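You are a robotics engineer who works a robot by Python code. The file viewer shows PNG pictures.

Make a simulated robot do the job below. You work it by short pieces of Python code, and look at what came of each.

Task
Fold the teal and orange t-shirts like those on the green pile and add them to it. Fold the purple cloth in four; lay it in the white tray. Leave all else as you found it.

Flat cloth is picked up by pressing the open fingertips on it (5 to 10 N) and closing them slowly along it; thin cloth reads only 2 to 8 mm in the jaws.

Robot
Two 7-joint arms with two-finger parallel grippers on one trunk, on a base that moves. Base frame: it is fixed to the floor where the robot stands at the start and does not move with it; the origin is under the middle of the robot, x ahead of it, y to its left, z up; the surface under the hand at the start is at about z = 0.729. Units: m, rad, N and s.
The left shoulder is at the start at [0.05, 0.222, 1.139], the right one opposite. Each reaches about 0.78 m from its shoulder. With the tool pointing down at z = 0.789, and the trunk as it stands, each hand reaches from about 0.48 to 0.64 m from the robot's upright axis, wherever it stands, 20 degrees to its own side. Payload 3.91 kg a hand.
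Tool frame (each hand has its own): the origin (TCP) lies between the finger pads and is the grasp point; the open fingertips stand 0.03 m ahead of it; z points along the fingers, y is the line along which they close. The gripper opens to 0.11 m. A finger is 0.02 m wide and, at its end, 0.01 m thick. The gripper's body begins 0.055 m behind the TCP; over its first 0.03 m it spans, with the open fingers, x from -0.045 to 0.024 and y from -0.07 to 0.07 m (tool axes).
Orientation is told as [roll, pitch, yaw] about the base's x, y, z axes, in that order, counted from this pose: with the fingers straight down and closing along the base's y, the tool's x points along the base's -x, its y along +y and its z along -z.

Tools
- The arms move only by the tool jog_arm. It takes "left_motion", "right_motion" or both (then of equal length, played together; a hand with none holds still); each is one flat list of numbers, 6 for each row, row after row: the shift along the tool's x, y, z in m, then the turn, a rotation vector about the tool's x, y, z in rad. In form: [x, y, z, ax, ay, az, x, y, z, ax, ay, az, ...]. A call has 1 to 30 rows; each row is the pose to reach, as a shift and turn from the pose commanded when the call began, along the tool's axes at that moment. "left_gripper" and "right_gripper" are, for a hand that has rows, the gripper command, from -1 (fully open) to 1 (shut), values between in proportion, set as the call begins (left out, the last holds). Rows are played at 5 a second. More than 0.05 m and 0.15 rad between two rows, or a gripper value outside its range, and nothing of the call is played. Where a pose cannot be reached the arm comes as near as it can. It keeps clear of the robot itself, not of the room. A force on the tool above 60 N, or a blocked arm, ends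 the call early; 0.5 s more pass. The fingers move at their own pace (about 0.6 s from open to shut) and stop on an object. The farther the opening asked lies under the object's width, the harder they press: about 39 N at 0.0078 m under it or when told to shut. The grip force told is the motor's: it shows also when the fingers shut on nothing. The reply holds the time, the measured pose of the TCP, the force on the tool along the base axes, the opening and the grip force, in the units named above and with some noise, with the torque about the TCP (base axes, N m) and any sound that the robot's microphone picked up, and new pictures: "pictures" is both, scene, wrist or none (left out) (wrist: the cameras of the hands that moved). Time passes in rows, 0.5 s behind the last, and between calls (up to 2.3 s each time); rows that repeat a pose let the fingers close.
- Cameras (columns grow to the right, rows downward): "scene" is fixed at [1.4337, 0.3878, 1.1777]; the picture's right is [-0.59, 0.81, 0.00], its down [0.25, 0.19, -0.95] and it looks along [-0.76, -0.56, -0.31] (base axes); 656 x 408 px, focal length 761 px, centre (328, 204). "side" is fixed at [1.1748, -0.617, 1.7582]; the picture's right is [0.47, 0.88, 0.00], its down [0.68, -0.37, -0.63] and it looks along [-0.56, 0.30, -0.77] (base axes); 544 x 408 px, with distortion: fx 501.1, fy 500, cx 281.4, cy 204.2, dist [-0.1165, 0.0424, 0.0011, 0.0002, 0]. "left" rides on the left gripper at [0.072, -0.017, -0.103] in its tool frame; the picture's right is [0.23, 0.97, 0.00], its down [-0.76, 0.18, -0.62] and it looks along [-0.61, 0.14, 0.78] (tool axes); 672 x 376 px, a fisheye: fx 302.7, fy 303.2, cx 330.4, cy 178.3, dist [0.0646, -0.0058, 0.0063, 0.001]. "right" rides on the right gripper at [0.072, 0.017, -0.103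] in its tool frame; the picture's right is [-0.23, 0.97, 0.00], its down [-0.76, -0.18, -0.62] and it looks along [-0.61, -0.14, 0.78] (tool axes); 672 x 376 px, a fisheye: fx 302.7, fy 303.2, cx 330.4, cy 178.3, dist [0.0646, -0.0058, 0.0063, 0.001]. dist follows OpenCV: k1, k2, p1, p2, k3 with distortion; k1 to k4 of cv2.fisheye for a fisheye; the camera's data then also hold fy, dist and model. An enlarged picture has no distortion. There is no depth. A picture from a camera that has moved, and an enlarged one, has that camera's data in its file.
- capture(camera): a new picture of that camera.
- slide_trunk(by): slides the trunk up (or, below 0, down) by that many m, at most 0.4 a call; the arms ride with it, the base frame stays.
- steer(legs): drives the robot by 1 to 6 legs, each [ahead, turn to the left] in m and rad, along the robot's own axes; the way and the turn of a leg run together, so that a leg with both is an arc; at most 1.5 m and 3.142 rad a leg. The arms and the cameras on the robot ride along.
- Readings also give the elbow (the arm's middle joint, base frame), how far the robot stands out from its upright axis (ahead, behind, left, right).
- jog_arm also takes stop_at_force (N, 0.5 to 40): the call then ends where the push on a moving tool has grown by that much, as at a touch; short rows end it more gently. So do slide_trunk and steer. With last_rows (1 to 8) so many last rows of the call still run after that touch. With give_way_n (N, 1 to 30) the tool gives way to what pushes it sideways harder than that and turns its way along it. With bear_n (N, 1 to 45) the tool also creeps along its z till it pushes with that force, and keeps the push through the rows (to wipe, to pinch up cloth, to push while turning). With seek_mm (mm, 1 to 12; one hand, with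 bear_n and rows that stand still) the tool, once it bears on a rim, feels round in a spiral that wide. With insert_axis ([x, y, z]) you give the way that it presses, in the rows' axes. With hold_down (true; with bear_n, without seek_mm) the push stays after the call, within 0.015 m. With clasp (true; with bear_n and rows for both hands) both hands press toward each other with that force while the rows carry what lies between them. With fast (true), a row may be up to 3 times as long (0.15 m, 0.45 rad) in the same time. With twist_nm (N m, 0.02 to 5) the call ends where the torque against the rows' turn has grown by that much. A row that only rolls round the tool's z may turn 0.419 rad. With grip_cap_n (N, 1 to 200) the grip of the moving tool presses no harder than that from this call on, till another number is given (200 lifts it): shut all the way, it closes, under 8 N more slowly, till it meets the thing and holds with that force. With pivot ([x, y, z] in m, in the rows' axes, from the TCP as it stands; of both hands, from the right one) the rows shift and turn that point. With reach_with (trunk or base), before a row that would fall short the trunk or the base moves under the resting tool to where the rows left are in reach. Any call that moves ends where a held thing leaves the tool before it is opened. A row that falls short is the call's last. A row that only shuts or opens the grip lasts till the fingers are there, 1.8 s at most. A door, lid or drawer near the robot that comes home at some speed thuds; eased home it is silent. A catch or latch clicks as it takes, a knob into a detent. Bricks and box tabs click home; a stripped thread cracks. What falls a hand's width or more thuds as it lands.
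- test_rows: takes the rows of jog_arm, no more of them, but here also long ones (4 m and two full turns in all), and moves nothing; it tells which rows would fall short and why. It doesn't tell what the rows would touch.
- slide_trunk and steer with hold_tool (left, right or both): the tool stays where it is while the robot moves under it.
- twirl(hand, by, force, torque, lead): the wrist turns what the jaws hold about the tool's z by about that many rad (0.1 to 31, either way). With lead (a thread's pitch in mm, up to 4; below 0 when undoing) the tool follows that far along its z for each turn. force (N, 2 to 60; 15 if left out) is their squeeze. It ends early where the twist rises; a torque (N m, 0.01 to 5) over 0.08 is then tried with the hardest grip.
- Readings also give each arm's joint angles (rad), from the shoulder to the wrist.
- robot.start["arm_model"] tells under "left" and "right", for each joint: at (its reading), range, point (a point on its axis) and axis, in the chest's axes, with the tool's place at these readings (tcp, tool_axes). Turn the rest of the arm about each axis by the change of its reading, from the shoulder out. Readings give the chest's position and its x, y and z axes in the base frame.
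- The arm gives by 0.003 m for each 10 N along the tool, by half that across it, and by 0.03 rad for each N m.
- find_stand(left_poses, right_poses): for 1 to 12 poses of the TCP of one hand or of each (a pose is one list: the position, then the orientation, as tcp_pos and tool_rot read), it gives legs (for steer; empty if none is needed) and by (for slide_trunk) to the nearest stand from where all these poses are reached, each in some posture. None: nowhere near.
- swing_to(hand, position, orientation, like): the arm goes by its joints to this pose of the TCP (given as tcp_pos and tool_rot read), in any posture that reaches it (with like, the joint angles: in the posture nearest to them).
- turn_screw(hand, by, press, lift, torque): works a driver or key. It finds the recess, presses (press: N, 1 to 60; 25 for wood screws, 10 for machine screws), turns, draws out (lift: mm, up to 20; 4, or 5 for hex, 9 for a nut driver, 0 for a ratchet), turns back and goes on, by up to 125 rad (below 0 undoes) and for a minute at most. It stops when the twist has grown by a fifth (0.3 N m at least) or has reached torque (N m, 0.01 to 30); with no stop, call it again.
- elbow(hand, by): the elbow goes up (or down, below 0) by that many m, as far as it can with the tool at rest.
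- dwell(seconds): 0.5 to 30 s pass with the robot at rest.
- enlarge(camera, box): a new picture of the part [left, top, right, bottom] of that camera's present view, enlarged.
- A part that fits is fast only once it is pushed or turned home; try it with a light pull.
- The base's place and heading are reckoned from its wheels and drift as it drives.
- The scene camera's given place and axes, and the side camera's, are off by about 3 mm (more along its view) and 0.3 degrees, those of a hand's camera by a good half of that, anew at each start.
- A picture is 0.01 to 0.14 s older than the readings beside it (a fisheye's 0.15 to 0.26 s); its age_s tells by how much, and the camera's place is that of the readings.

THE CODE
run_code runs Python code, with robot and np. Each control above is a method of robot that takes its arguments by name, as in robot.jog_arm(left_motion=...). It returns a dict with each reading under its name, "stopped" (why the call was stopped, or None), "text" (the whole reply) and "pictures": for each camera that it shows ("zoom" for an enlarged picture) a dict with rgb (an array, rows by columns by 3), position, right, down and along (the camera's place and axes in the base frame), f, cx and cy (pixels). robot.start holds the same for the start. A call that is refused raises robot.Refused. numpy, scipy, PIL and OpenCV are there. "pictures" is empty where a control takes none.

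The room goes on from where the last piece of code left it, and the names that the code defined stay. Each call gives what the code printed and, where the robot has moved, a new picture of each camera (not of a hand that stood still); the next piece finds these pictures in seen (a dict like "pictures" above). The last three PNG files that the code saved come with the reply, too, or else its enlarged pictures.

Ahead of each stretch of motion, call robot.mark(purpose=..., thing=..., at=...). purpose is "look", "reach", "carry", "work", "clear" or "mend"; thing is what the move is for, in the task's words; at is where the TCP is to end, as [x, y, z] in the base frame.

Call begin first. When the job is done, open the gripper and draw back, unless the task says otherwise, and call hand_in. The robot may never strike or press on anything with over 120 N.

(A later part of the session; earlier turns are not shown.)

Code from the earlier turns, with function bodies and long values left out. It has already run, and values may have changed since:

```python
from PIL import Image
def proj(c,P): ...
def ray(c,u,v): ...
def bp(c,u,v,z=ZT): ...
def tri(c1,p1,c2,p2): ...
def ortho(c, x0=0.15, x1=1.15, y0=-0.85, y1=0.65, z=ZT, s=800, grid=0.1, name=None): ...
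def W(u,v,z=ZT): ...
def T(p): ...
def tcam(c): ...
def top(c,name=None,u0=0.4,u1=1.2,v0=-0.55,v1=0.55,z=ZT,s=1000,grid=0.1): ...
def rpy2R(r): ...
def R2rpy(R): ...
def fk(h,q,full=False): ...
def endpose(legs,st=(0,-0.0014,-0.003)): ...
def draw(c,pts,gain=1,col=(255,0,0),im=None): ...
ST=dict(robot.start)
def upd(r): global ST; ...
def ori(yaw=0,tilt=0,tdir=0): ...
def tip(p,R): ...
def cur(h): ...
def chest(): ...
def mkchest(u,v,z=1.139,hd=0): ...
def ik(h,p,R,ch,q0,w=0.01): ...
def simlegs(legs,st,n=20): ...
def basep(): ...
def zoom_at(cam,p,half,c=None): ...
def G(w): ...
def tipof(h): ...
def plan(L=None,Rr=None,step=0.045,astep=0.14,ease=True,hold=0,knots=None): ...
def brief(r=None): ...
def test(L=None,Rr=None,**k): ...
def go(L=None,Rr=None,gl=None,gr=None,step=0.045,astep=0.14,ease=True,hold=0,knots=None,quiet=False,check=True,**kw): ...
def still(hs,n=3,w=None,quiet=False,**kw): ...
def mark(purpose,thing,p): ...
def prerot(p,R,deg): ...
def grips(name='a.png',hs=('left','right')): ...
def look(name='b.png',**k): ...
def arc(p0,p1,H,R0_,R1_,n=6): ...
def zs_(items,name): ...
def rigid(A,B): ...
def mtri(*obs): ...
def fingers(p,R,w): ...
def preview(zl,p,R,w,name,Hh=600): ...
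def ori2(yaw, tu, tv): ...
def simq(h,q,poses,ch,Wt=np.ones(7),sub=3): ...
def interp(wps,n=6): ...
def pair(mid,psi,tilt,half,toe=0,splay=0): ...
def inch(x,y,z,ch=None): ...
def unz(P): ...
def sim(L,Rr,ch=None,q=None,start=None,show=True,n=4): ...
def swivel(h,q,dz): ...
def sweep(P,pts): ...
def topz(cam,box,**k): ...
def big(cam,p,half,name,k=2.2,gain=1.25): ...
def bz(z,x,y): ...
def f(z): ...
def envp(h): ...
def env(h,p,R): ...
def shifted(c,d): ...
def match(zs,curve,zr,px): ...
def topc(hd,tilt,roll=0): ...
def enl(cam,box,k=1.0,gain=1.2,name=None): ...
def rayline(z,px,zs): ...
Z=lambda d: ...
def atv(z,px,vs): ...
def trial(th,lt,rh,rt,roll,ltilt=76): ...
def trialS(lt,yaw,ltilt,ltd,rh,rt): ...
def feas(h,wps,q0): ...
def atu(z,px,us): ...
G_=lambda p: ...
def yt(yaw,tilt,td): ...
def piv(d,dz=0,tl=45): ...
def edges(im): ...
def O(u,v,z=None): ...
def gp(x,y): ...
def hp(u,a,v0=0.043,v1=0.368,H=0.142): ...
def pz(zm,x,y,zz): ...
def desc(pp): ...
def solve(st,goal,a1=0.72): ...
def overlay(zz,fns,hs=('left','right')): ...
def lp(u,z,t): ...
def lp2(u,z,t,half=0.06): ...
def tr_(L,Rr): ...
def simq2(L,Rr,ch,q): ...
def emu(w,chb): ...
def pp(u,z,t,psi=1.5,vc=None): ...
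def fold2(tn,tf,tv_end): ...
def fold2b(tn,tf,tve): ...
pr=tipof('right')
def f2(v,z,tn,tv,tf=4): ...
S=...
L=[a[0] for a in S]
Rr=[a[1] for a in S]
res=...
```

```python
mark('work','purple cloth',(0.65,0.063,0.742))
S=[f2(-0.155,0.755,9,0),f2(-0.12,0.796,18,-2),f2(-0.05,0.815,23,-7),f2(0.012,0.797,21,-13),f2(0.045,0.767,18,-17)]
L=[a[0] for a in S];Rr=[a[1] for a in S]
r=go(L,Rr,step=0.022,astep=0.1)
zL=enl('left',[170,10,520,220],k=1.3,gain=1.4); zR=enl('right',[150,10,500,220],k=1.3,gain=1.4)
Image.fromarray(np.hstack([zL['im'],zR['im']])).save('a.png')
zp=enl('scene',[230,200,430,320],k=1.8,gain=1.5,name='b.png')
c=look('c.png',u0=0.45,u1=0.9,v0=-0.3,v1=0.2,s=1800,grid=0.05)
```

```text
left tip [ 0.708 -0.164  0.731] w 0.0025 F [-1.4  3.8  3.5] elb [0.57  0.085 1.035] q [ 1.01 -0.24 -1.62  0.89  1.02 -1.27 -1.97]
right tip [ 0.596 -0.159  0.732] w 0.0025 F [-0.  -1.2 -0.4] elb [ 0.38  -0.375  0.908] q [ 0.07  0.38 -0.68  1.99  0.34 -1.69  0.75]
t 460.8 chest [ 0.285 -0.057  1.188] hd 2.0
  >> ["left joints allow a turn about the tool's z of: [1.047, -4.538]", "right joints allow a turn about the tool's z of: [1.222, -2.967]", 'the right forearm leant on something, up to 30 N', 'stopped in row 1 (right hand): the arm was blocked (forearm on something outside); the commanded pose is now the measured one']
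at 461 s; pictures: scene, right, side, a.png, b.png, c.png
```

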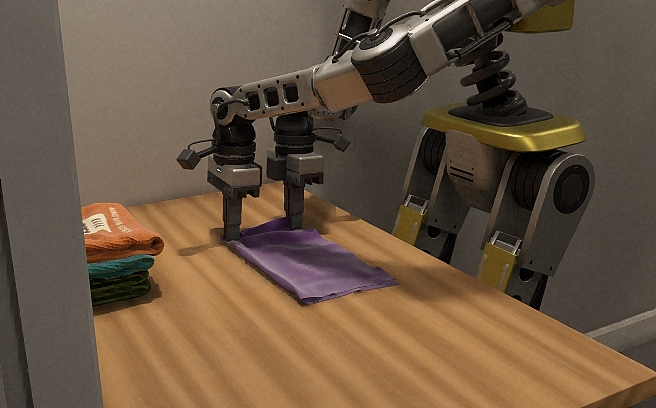

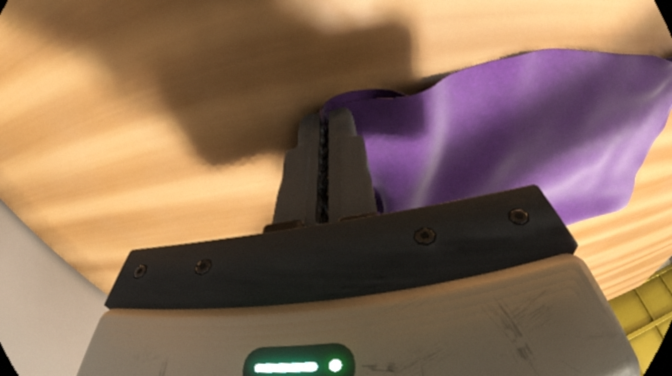

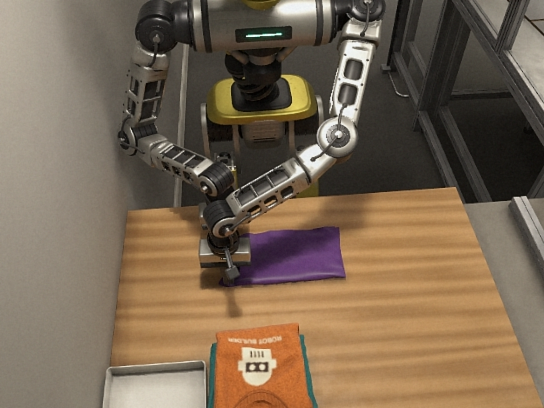

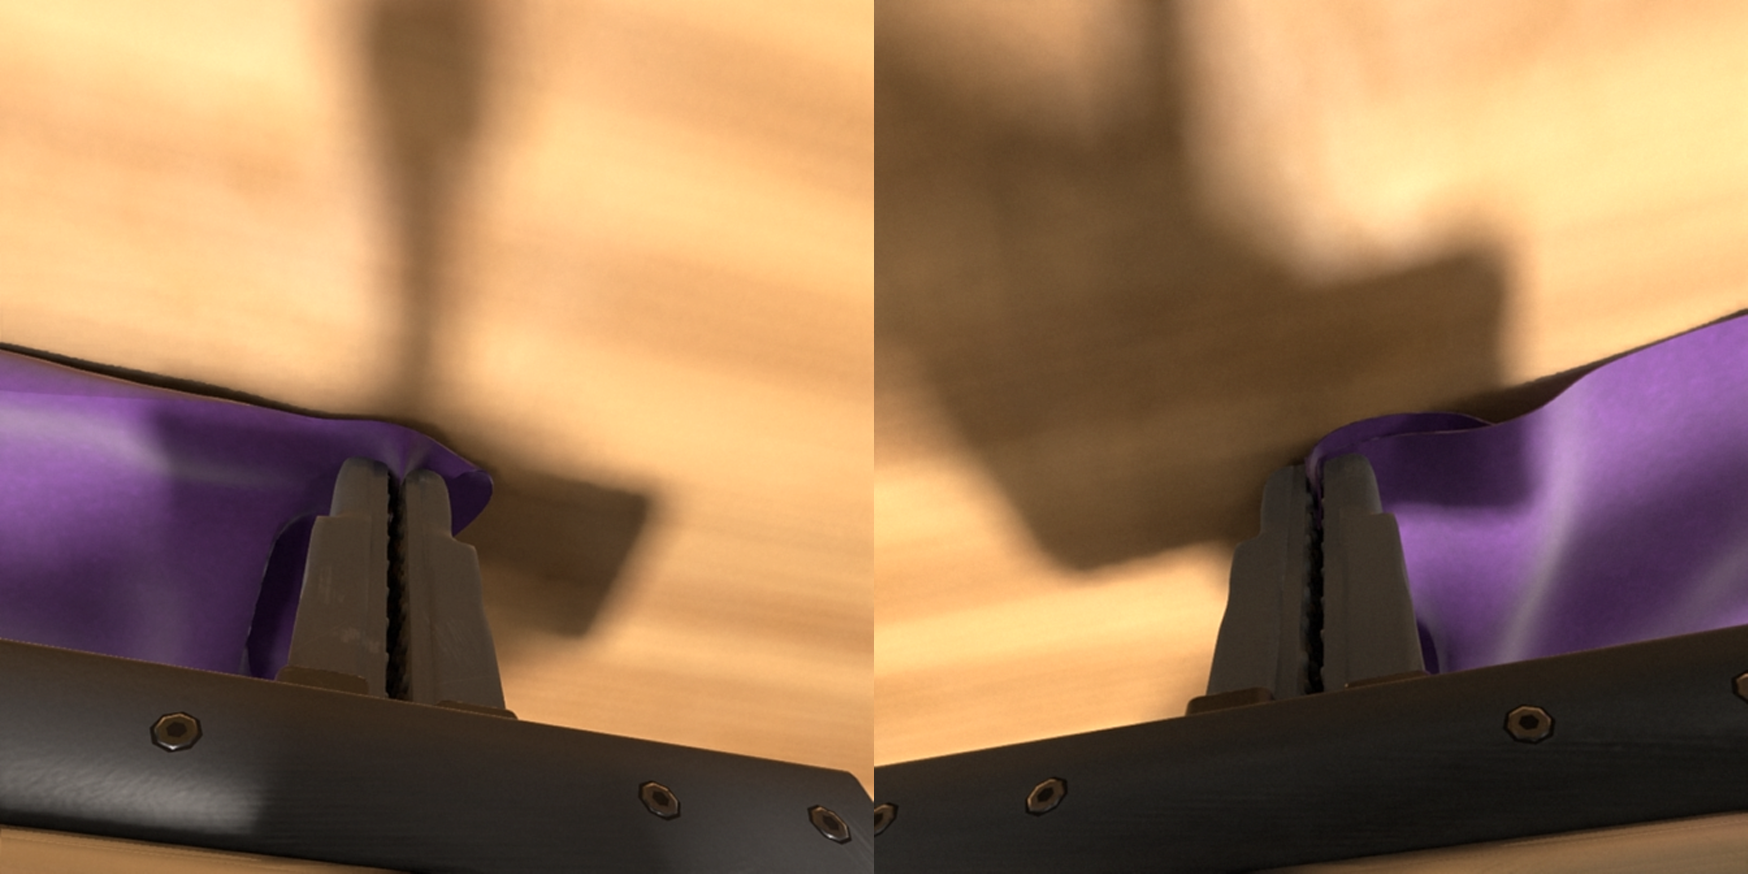

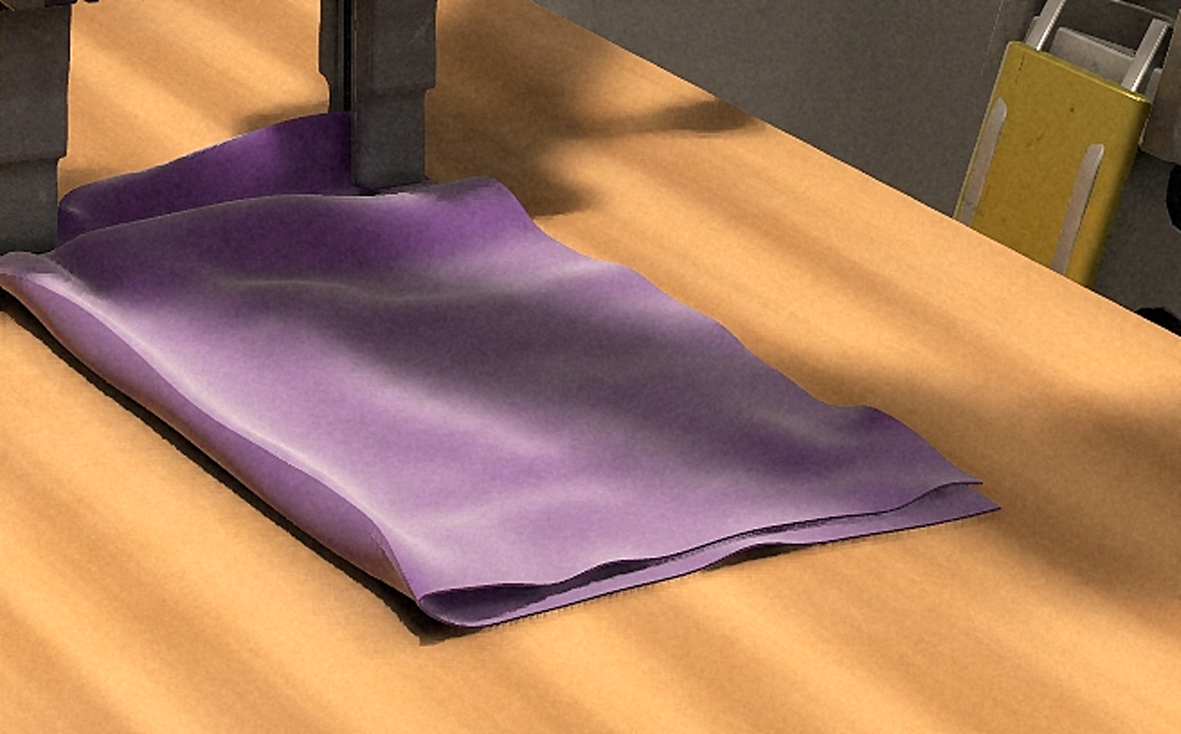

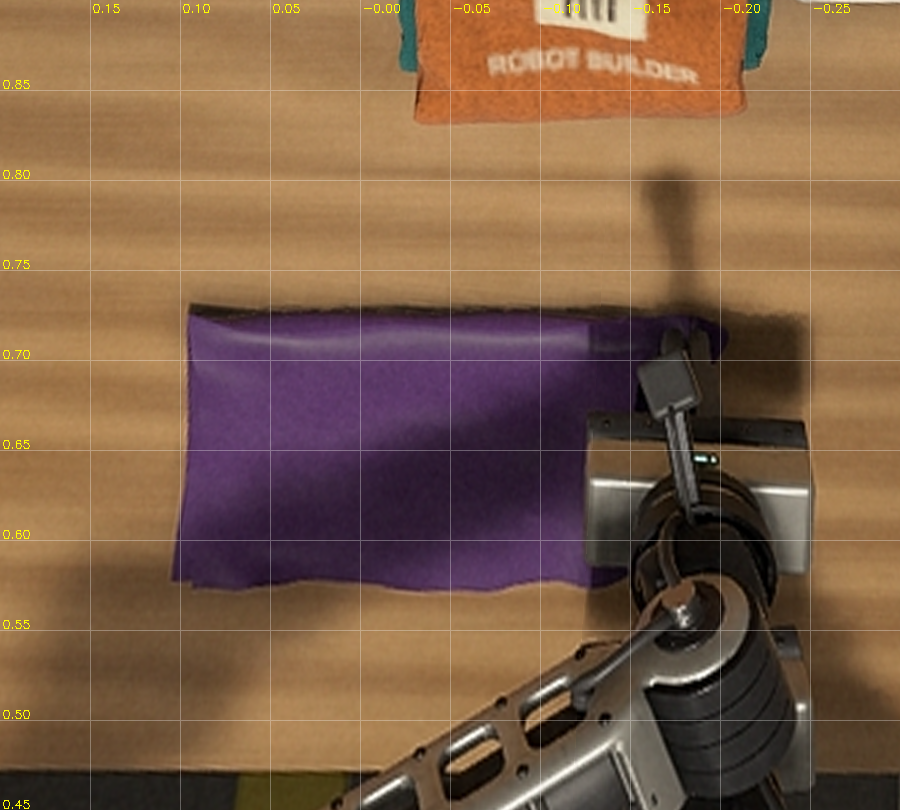

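```python
def worst(p,R,ch=None):
    cp,cR=ch or chest(); sh=cp+cR@np.array([0.05,-0.222,0]); w=np.array(p)-0.22*R[:,2]; d=w-sh; D=np.linalg.norm(d); n=d/D
    a=(0.298**2-0.289**2+D*D)/(2*D); rad=np.sqrt(max(0.298**2-a*a,0)); return round(float(sh[1]+a*n[1]-rad*np.sqrt(1-n[1]**2)),3)
for dz in (-0.01,-0.014,-0.017):
    q2=swivel('right',ST['right_joint angles'],dz); ch=chest(); print(dz,q2.round(2),ch[0]+ch[1]@fk('right',q2,True)[2][3])
q2=swivel('right',ST['right_joint angles'],-0.014)
S=[f2(-0.15,0.752,10,1),f2(-0.115,0.785,19,0),f2(-0.055,0.803,24,-2)]
res={'left':ST['left_joint angles'],'right':q2}
for a in S: res=sim([a[0]],[a[1]],q=res); print('worst',worst(*a[1]))
rows,_=plan([a[0] for a in S],[a[1] for a in S],0.022)
t=robot.test_rows(**{h+'_motion':[float(x) for x in v.ravel()] for h,v in rows.items()}); print({k:v for k,v in t.items() if k!='pictures'})
```

```text
-0.01 [ 0.    0.3  -0.59  1.99  0.26 -1.72  0.65] [ 0.362 -0.353  0.9  ]
-0.014 [-0.03  0.24 -0.54  1.99  0.21 -1.74  0.58] [ 0.352 -0.338  0.896]
-0.017 [-0.06  0.19 -0.49  1.99  0.16 -1.75  0.52] [ 0.343 -0.325  0.893]
left elbow v 0.088..0.099 zmin 1.037 err 0.0000 0.000 end q [ 1.05 -0.19 -1.61  1.    1.02 -1.35 -1.91] elb [0.579 0.099 1.043]
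right elbow v -0.337..-0.334 zmin 0.895 err 0.0000 0.000 end q [-0.05  0.23 -0.62  2.08  0.07 -1.76  0.65] elb [ 0.347 -0.334  0.895]
worst -0.436
left elbow v 0.112..0.149 zmin 1.045 err 0.0000 0.000 end q [ 1.1  -0.02 -1.58  1.26  1.05 -1.41 -1.85] elb [0.593 0.149 1.052]
right elbow v -0.330..-0.316 zmin 0.892 err 0.0000 0.000 end q [-0.04  0.18 -0.77  2.16 -0.14 -1.77  0.73] elb [ 0.346 -0.316  0.892]
worst -0.402
left elbow v 0.167..0.218 zmin 1.054 err 0.0000 0.000 end q [ 1.12  0.21 -1.55  1.5   1.08 -1.42 -1.86] elb [0.592 0.218 1.059]
right elbow v -0.304..-0.268 zmin 0.890 err 0.0000 0.000 end q [ 0.03  0.02 -0.94  2.05 -0.34 -1.82  0.8 ] elb [ 0.361 -0.268  0.89 ]
worst -0.331
{'stopped': None, 'text': 'every row is in reach', 'every row is in reach': ''}
at 461 s; pictures: scene, side
```

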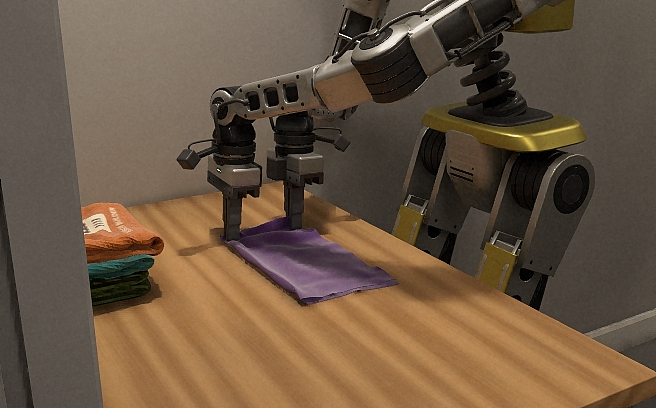

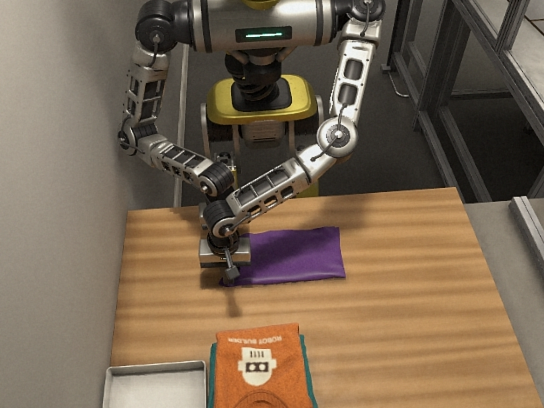

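```python
mark('mend','purple cloth',(0.596,-0.159,0.732))
r=upd(robot.elbow(hand='right',by=-0.010)); brief(r)
assert T(ST['right_elbow'])[1]>-0.365
mark('work','purple cloth',(0.65,0.063,0.742))
S=[f2(-0.15,0.752,10,1),f2(-0.115,0.785,19,0)]
sim([a[0] for a in S],[a[1] for a in S])
r=go([a[0] for a in S],[a[1] for a in S],step=0.022,astep=0.1)
```

```text
left tip [ 0.708 -0.164  0.731] w 0.0025 F [-1.   3.7  3.9] elb [0.571 0.084 1.036] q [ 1.01 -0.24 -1.62  0.88  1.02 -1.27 -1.97]
right tip [ 0.596 -0.159  0.732] w 0.0025 F [-0.5 -1.5 -0.7] elb [ 0.365 -0.356  0.901] q [ 0.01  0.31 -0.6   1.99  0.27 -1.72  0.66]
t 461.4 chest [ 0.285 -0.057  1.188] hd 2.0
left elbow v 0.088..0.149 zmin 1.038 err 0.0000 0.000 end q [ 1.1  -0.02 -1.58  1.25  1.05 -1.41 -1.85] elb [0.593 0.149 1.053]
right elbow v -0.355..-0.330 zmin 0.895 err 0.0000 0.000 end q [ 0.01  0.23 -0.82  2.15 -0.09 -1.78  0.81] elb [ 0.362 -0.33   0.895]
left tip [ 0.707 -0.118  0.785] w 0.0025 F [-0.9  1.8  0.8] elb [0.592 0.148 1.052] q [ 1.09 -0.03 -1.57  1.25  1.04 -1.42 -1.86]
right tip [ 0.596 -0.113  0.786] w 0.0025 F [-0.5 -1.6 -2.4] elb [ 0.361 -0.33   0.895] q [ 0.01  0.23 -0.82  2.16 -0.09 -1.78  0.8 ]
t 463.0 chest [ 0.285 -0.057  1.188] hd 2.0
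  >> ["left joints allow a turn about the tool's z of: [1.222, -5.061]", "right joints allow a turn about the tool's z of: [0.175, -5.411]"]
at 463 s; pictures: scene, right, left, side
```

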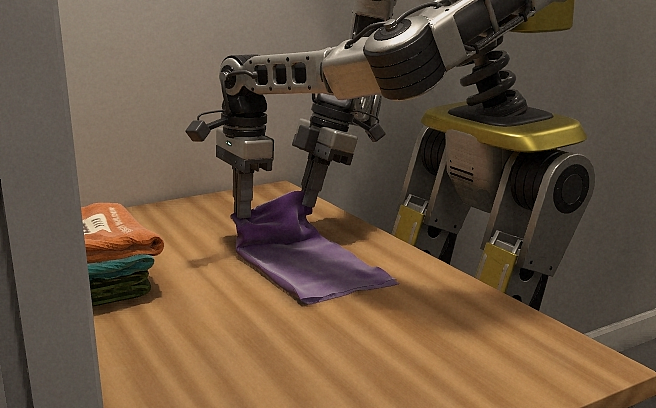

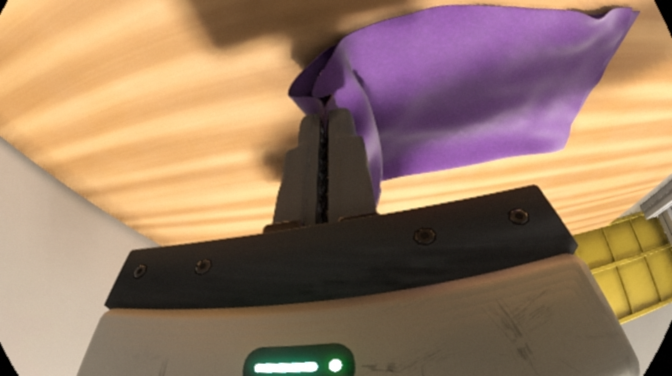

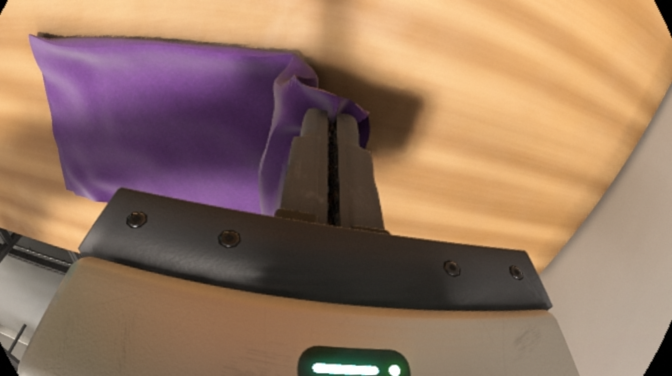

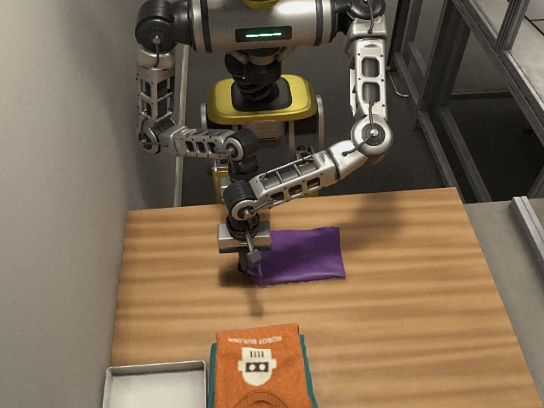

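```python
zp=enl('scene',[215,170,365,290],k=1.6,gain=1.6,name='b.png')
for S in ([f2(-0.08,0.812,25,-2)],[f2(-0.07,0.815,26,-3)]):
    sim([a[0] for a in S],[a[1] for a in S]); print(worst(*S[-1][1]))
```

```text
left elbow v 0.160..0.195 zmin 1.054 err 0.0000 0.000 end q [ 1.12  0.13 -1.53  1.45  1.08 -1.45 -1.84] elb [0.596 0.195 1.06 ]
right elbow v -0.323..-0.299 zmin 0.892 err 0.0000 0.000 end q [ 0.06  0.13 -0.96  2.14 -0.27 -1.85  0.84] elb [ 0.373 -0.299  0.892]
-0.356
left elbow v 0.164..0.209 zmin 1.054 err 0.0000 0.000 end q [ 1.12  0.18 -1.52  1.5   1.08 -1.44 -1.85] elb [0.594 0.209 1.061]
right elbow v -0.320..-0.289 zmin 0.892 err 0.0000 0.000 end q [ 0.08  0.1  -1.    2.12 -0.31 -1.87  0.85] elb [ 0.377 -0.289  0.892]
-0.341
at 463 s; pictures: b.png
```

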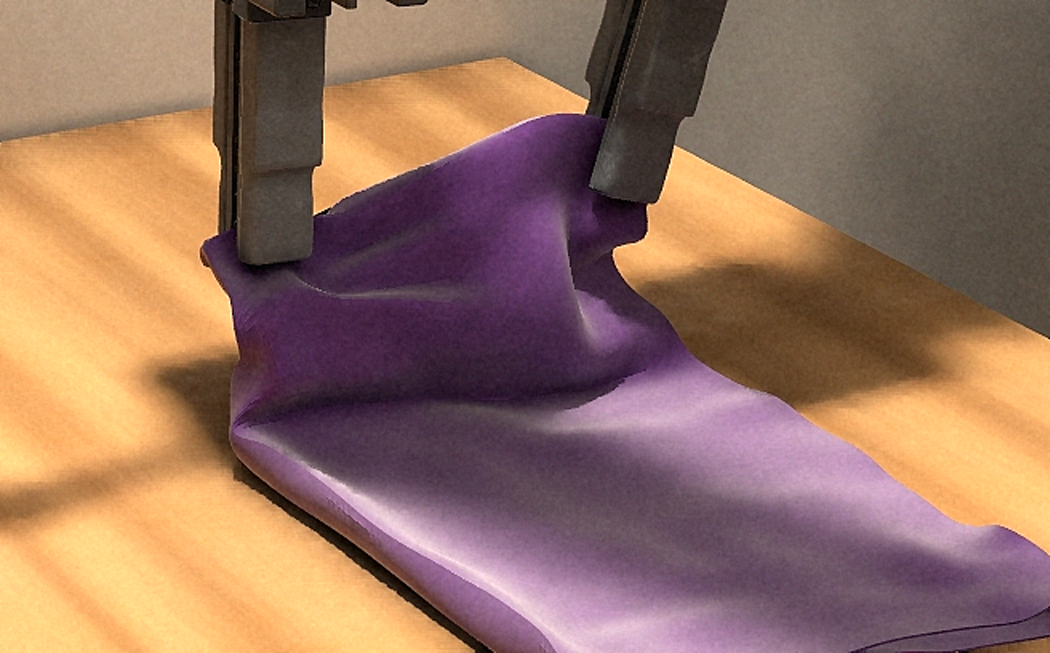

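```python
a=f2(-0.084,0.812,24,-3); print(worst(*a[1])); sim([a[0]],[a[1]])
r=go([a[0]],[a[1]],step=0.022,astep=0.1,ease=False)
assert r['stopped'] is None
a=f2(-0.055,0.818,24,-5); print(worst(*a[1]))
r=go([a[0]],[a[1]],step=0.018,astep=0.1,ease=False)
assert r['stopped'] is None
S=[f2(-0.02,0.812,22,-10),f2(0.016,0.796,20,-14),f2(0.045,0.767,17,-18)]
r=go([a[0] for a in S],[a[1] for a in S],step=0.02,astep=0.1)
zL=enl('left',[170,10,520,220],k=1.3,gain=1.4); zR=enl('right',[150,10,500,220],k=1.3,gain=1.4)
Image.fromarray(np.hstack([zL['im'],zR['im']])).save('a.png')
zp=enl('scene',[230,200,430,320],k=1.8,gain=1.5,name='b.png')
c=look('c.png',u0=0.45,u1=0.9,v0=-0.3,v1=0.2,s=1800,grid=0.05)
```

```text
-0.356
left elbow v 0.160..0.195 zmin 1.053 err 0.0000 0.000 end q [ 1.12  0.13 -1.53  1.45  1.08 -1.43 -1.84] elb [0.595 0.195 1.059]
right elbow v -0.323..-0.299 zmin 0.893 err 0.0000 0.000 end q [ 0.07  0.13 -0.95  2.14 -0.26 -1.88  0.83] elb [ 0.376 -0.299  0.893]
left tip [ 0.707 -0.087  0.812] w 0.0019 F [-0.5  0.6  0.4] elb [0.595 0.196 1.058] q [ 1.12  0.13 -1.52  1.46  1.07 -1.43 -1.84]
right tip [ 0.595 -0.082  0.812] w 0.0025 F [-1.4 -1.7 -1.2] elb [ 0.383 -0.303  0.893] q [ 0.09  0.14 -0.97  2.14 -0.24 -1.89  0.86]
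t 463.8 chest [ 0.285 -0.057  1.187] hd 2.0
  >> ["left joints allow a turn about the tool's z of: [1.222, -5.061]", "right joints allow a turn about the tool's z of: [0.0, -5.76]"]
-0.318
left tip [ 0.707 -0.058  0.818] w 0.0019 F [-0.8  1.5 -0.3] elb [0.59 0.23 1.06] q [ 1.12  0.25 -1.5   1.56  1.09 -1.42 -1.86]
right tip [ 0.597 -0.053  0.819] w 0.0022 F [-1.6 -1.6 -1.4] elb [ 0.402 -0.273  0.895] q [ 0.17  0.05 -1.04  2.05 -0.26 -1.95  0.9 ]
t 464.8 chest [ 0.285 -0.057  1.188] hd 2.0
  >> ["left joints allow a turn about the tool's z of: [1.222, -5.236]", "right joints allow a turn about the tool's z of: [0.0, -5.585]"]
left tip [0.707 0.042 0.767] w 0.0019 F [-0.7  0.1  0.1] elb [0.526 0.335 1.043] q [ 0.94  0.64 -1.44  1.66  1.17 -1.08 -2.17]
right tip [0.595 0.047 0.767] w 0.0022 F [-2.3 -0.6 -1.5] elb [ 0.575 -0.166  1.038] q [ 1.02 -0.29 -1.86  1.34  0.85 -1.72  1.69]
t 468.5 chest [ 0.285 -0.057  1.188] hd 2.0
  >> ["left joints allow a turn about the tool's z of: [0.873, -5.585]", "right joints allow a turn about the tool's z of: [1.745, -4.712]"]
at 468 s; pictures: scene, right, left, side, a.png, b.png, c.png
```

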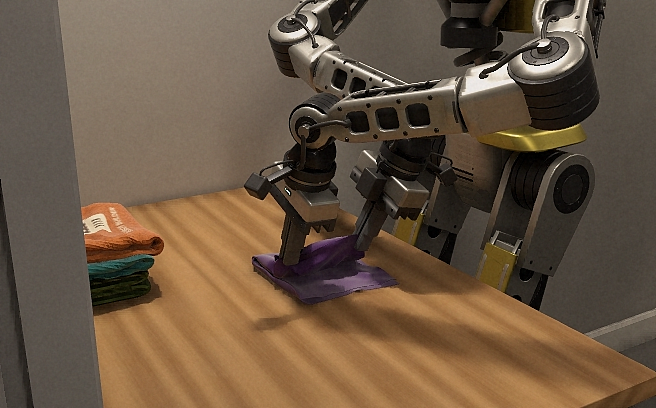

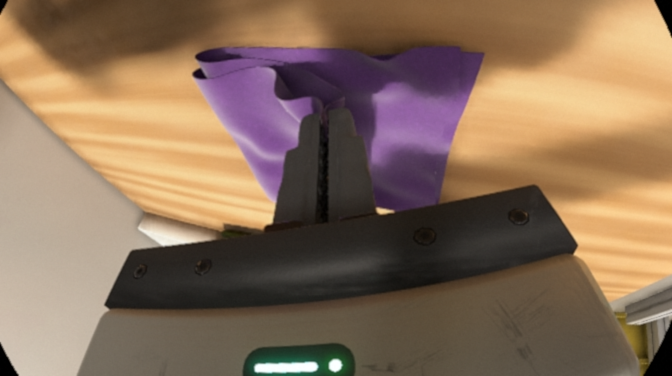

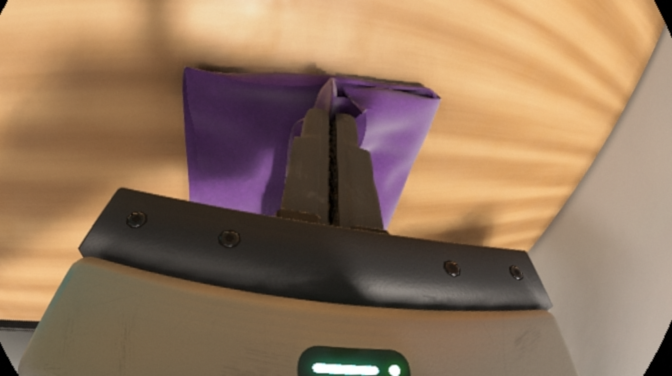

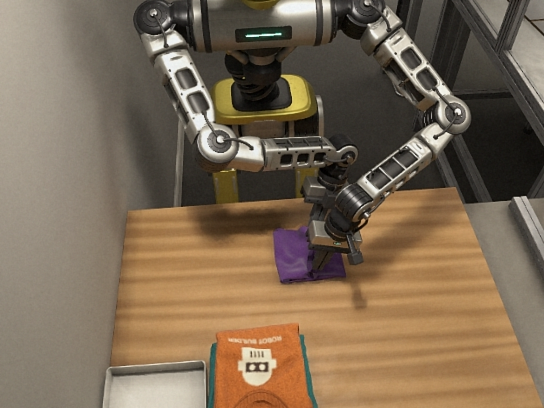

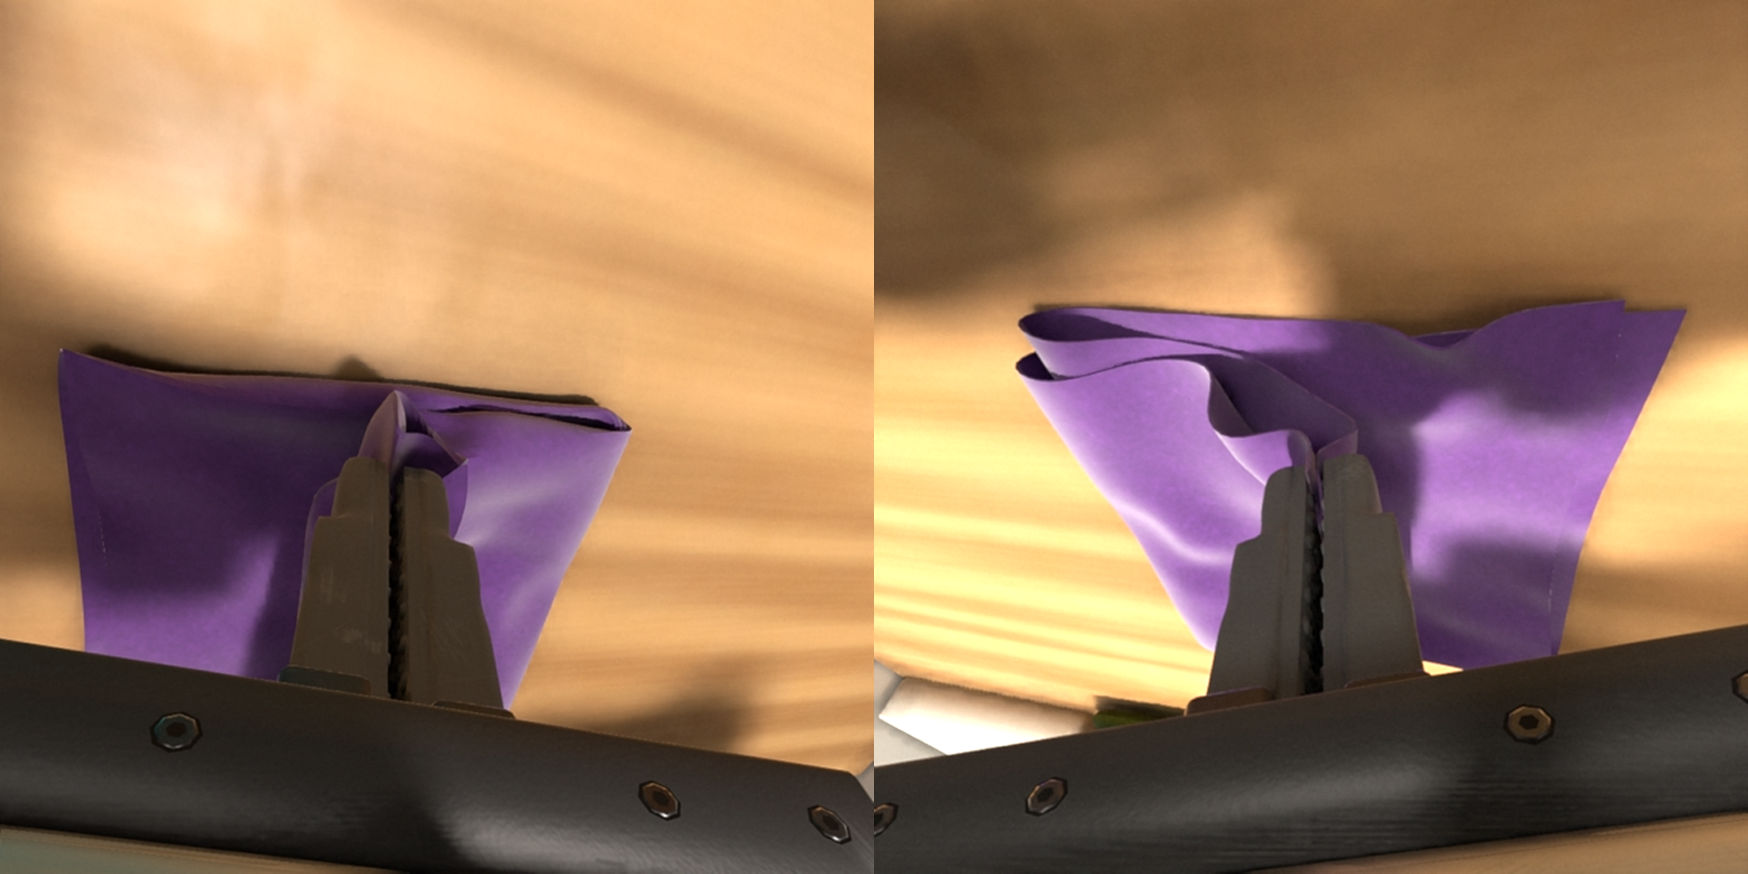

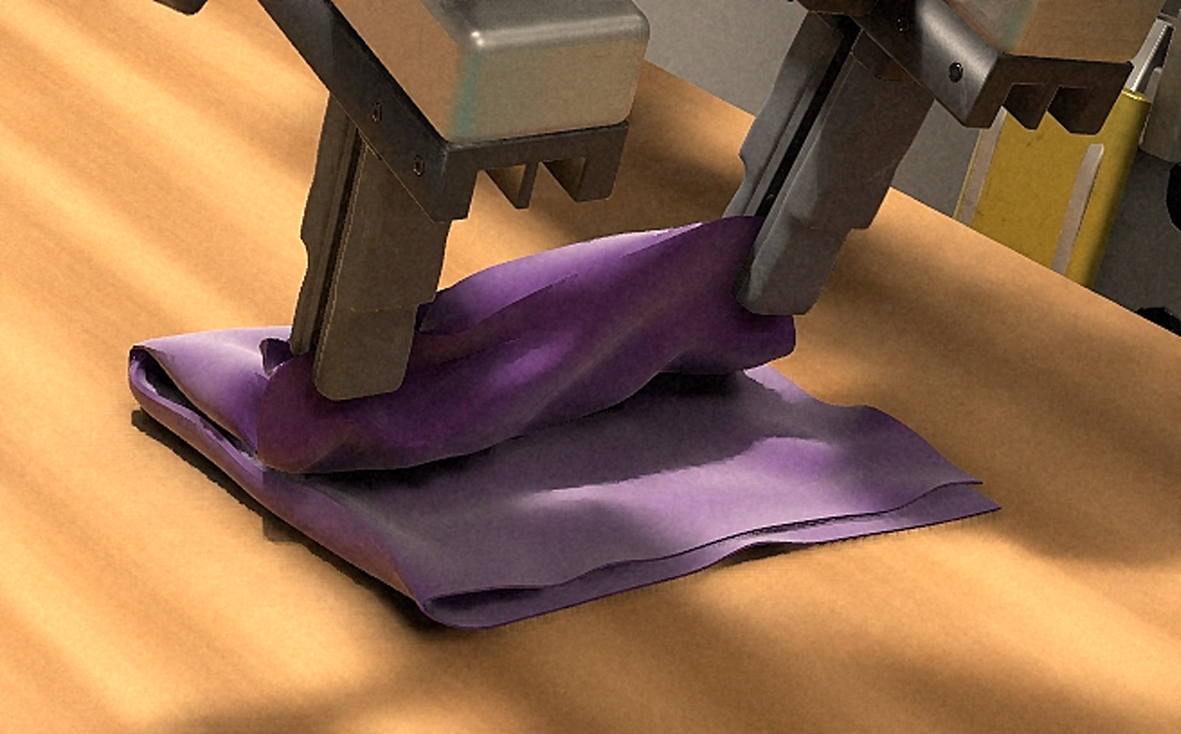

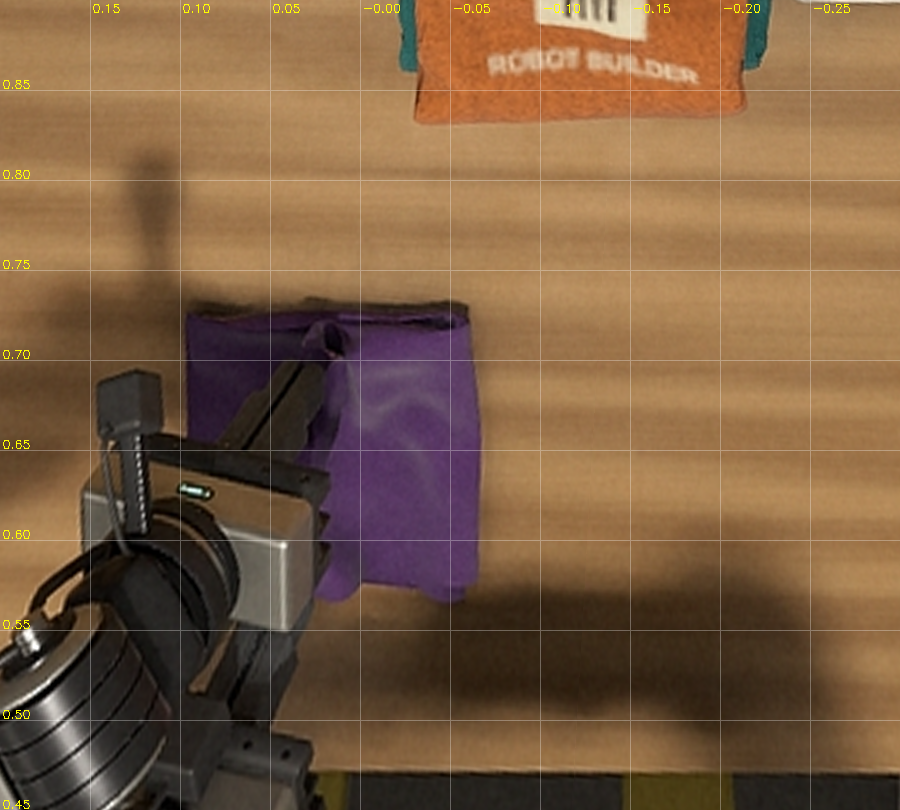

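```python
for tv in (-18,-24,-30):
    S=[f2(0.062,0.754,17,(tv-18)/2),f2(0.071,0.744,16,tv)]
    L=[a[0] for a in S];Rr=[a[1] for a in S]; print(tv); sim(L,Rr); test(L,Rr,step=0.012,astep=0.08)
```

```text
-18
left elbow v 0.338..0.346 zmin 1.040 err 0.0000 0.000 end q [ 0.9   0.69 -1.44  1.61  1.19 -1.01 -2.26] elb [0.514 0.346 1.04 ]
right elbow v -0.161..-0.137 zmin 1.032 err 0.0000 0.000 end q [ 0.97 -0.4  -1.88  1.11  0.85 -1.65  1.63] elb [ 0.554 -0.137  1.032]
{'left': 4, 'right': 4} right hand would fall short: row 3, 4 (row 3: the arm would meet the robot's body; short by 0.007 m and 0.0 rad; the last pose is in reach with the trunk moved by -0.05 m; with reach_with the robot looks for a place from which the rows are in reach)
-24
left elbow v 0.339..0.355 zmin 1.037 err 0.0000 0.000 end q [ 0.86  0.72 -1.4   1.59  1.29 -0.93 -2.38] elb [0.503 0.355 1.037]
right elbow v -0.159..-0.140 zmin 0.952 err 0.0539 0.181 end q [ 0.89 -0.39 -1.83  0.99  0.8  -1.85  1.59] elb [ 0.542 -0.14   1.014]
{'left': 5, 'right': 5} right hand would fall short: row 3, 4, 5 (row 3: the arm would meet the robot's body; short by 0.008 m and 0.017 rad; no clear posture reaches the last pose from here; it does with the tool turned by [0.227, 0.122, -0.035] rad about the base axes; with reach_with the robot looks for a place from which the rows are in reach)
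-30
left elbow v 0.340..0.361 zmin 1.033 err 0.0000 0.000 end q [ 0.82  0.75 -1.36  1.56  1.42 -0.86 -2.52] elb [0.492 0.361 1.033]
right elbow v -0.156..-0.137 zmin 0.946 err 0.1337 0.501 end q [ 0.68 -0.4  -1.53  0.99  0.32 -1.99  1.37] elb [ 0.505 -0.137  0.981]
{'left': 5, 'right': 5} right hand would fall short: row 3, 4, 5 (row 3: the arm would meet the robot's body; short by 0.013 m and 0.07 rad; no clear posture reaches the last pose from here; it does with the tool turned by [0.506, -0.105, 0.105] rad about the base axes; with reach_with the robot looks for a place from which the rows are in reach)
at 468 s; pictures: scene, side
```

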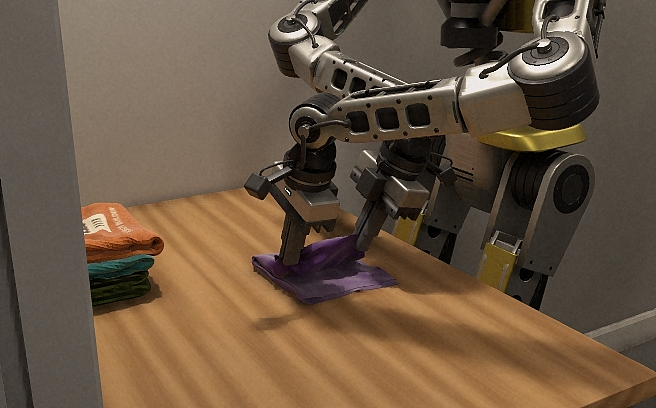

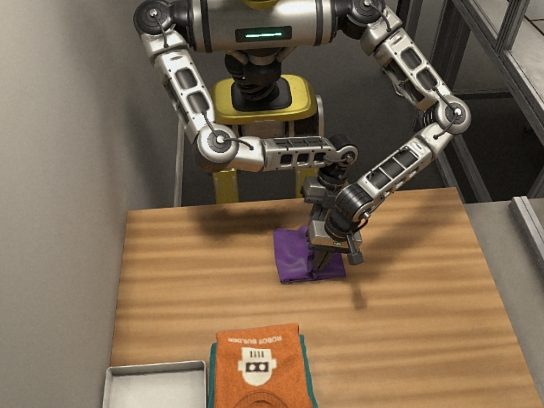

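```python
def f3(v,z,tn,tvr,tvl): return ((0.708,v-0.003,z),ori2(-180,4,tvl)),((0.594,v+0.002,z+0.001),ori2(3,tn,tvr))
S=[f3(0.062,0.754,17,-15,-22),f3(0.071,0.743,16,-13,-26)]
r=go([a[0] for a in S],[a[1] for a in S],step=0.012,astep=0.08)
S=[f3(0.085,0.742,16,-9,-24),f3(0.106,0.742,16,-3,-18),f3(0.114,0.755,16,0,-10),f3(0.112,0.785,16,0,-4)]
test([a[0] for a in S],[a[1] for a in S],step=0.012,astep=0.08)
zp=enl('scene',[230,200,430,320],k=1.8,gain=1.5,name='b.png')
zL=enl('left',[170,10,520,220],k=1.3,gain=1.4); zR=enl('right',[150,10,500,220],k=1.3,gain=1.4)
Image.fromarray(np.hstack([zL['im'],zR['im']])).save('a.png')
```

```text
left tip [0.708 0.068 0.743] w 0.0019 F [-1.4  2.5  0.4] elb [0.499 0.357 1.035] q [ 0.84  0.73 -1.39  1.58  1.33 -0.9  -2.43]
right tip [0.594 0.073 0.745] w 0.0022 F [-1.3 -0.7 -0.6] elb [ 0.562 -0.154  1.028] q [ 0.97 -0.33 -1.86  1.22  0.81 -1.61  1.68]
t 469.8 chest [ 0.285 -0.057  1.188] hd 2.0
  >> ["left joints allow a turn about the tool's z of: [0.524, -5.585]", "right joints allow a turn about the tool's z of: [1.571, -4.712]"]
{'left': 8, 'right': 8} every row is in reach
at 470 s; pictures: scene, right, left, side, b.png, a.png
```

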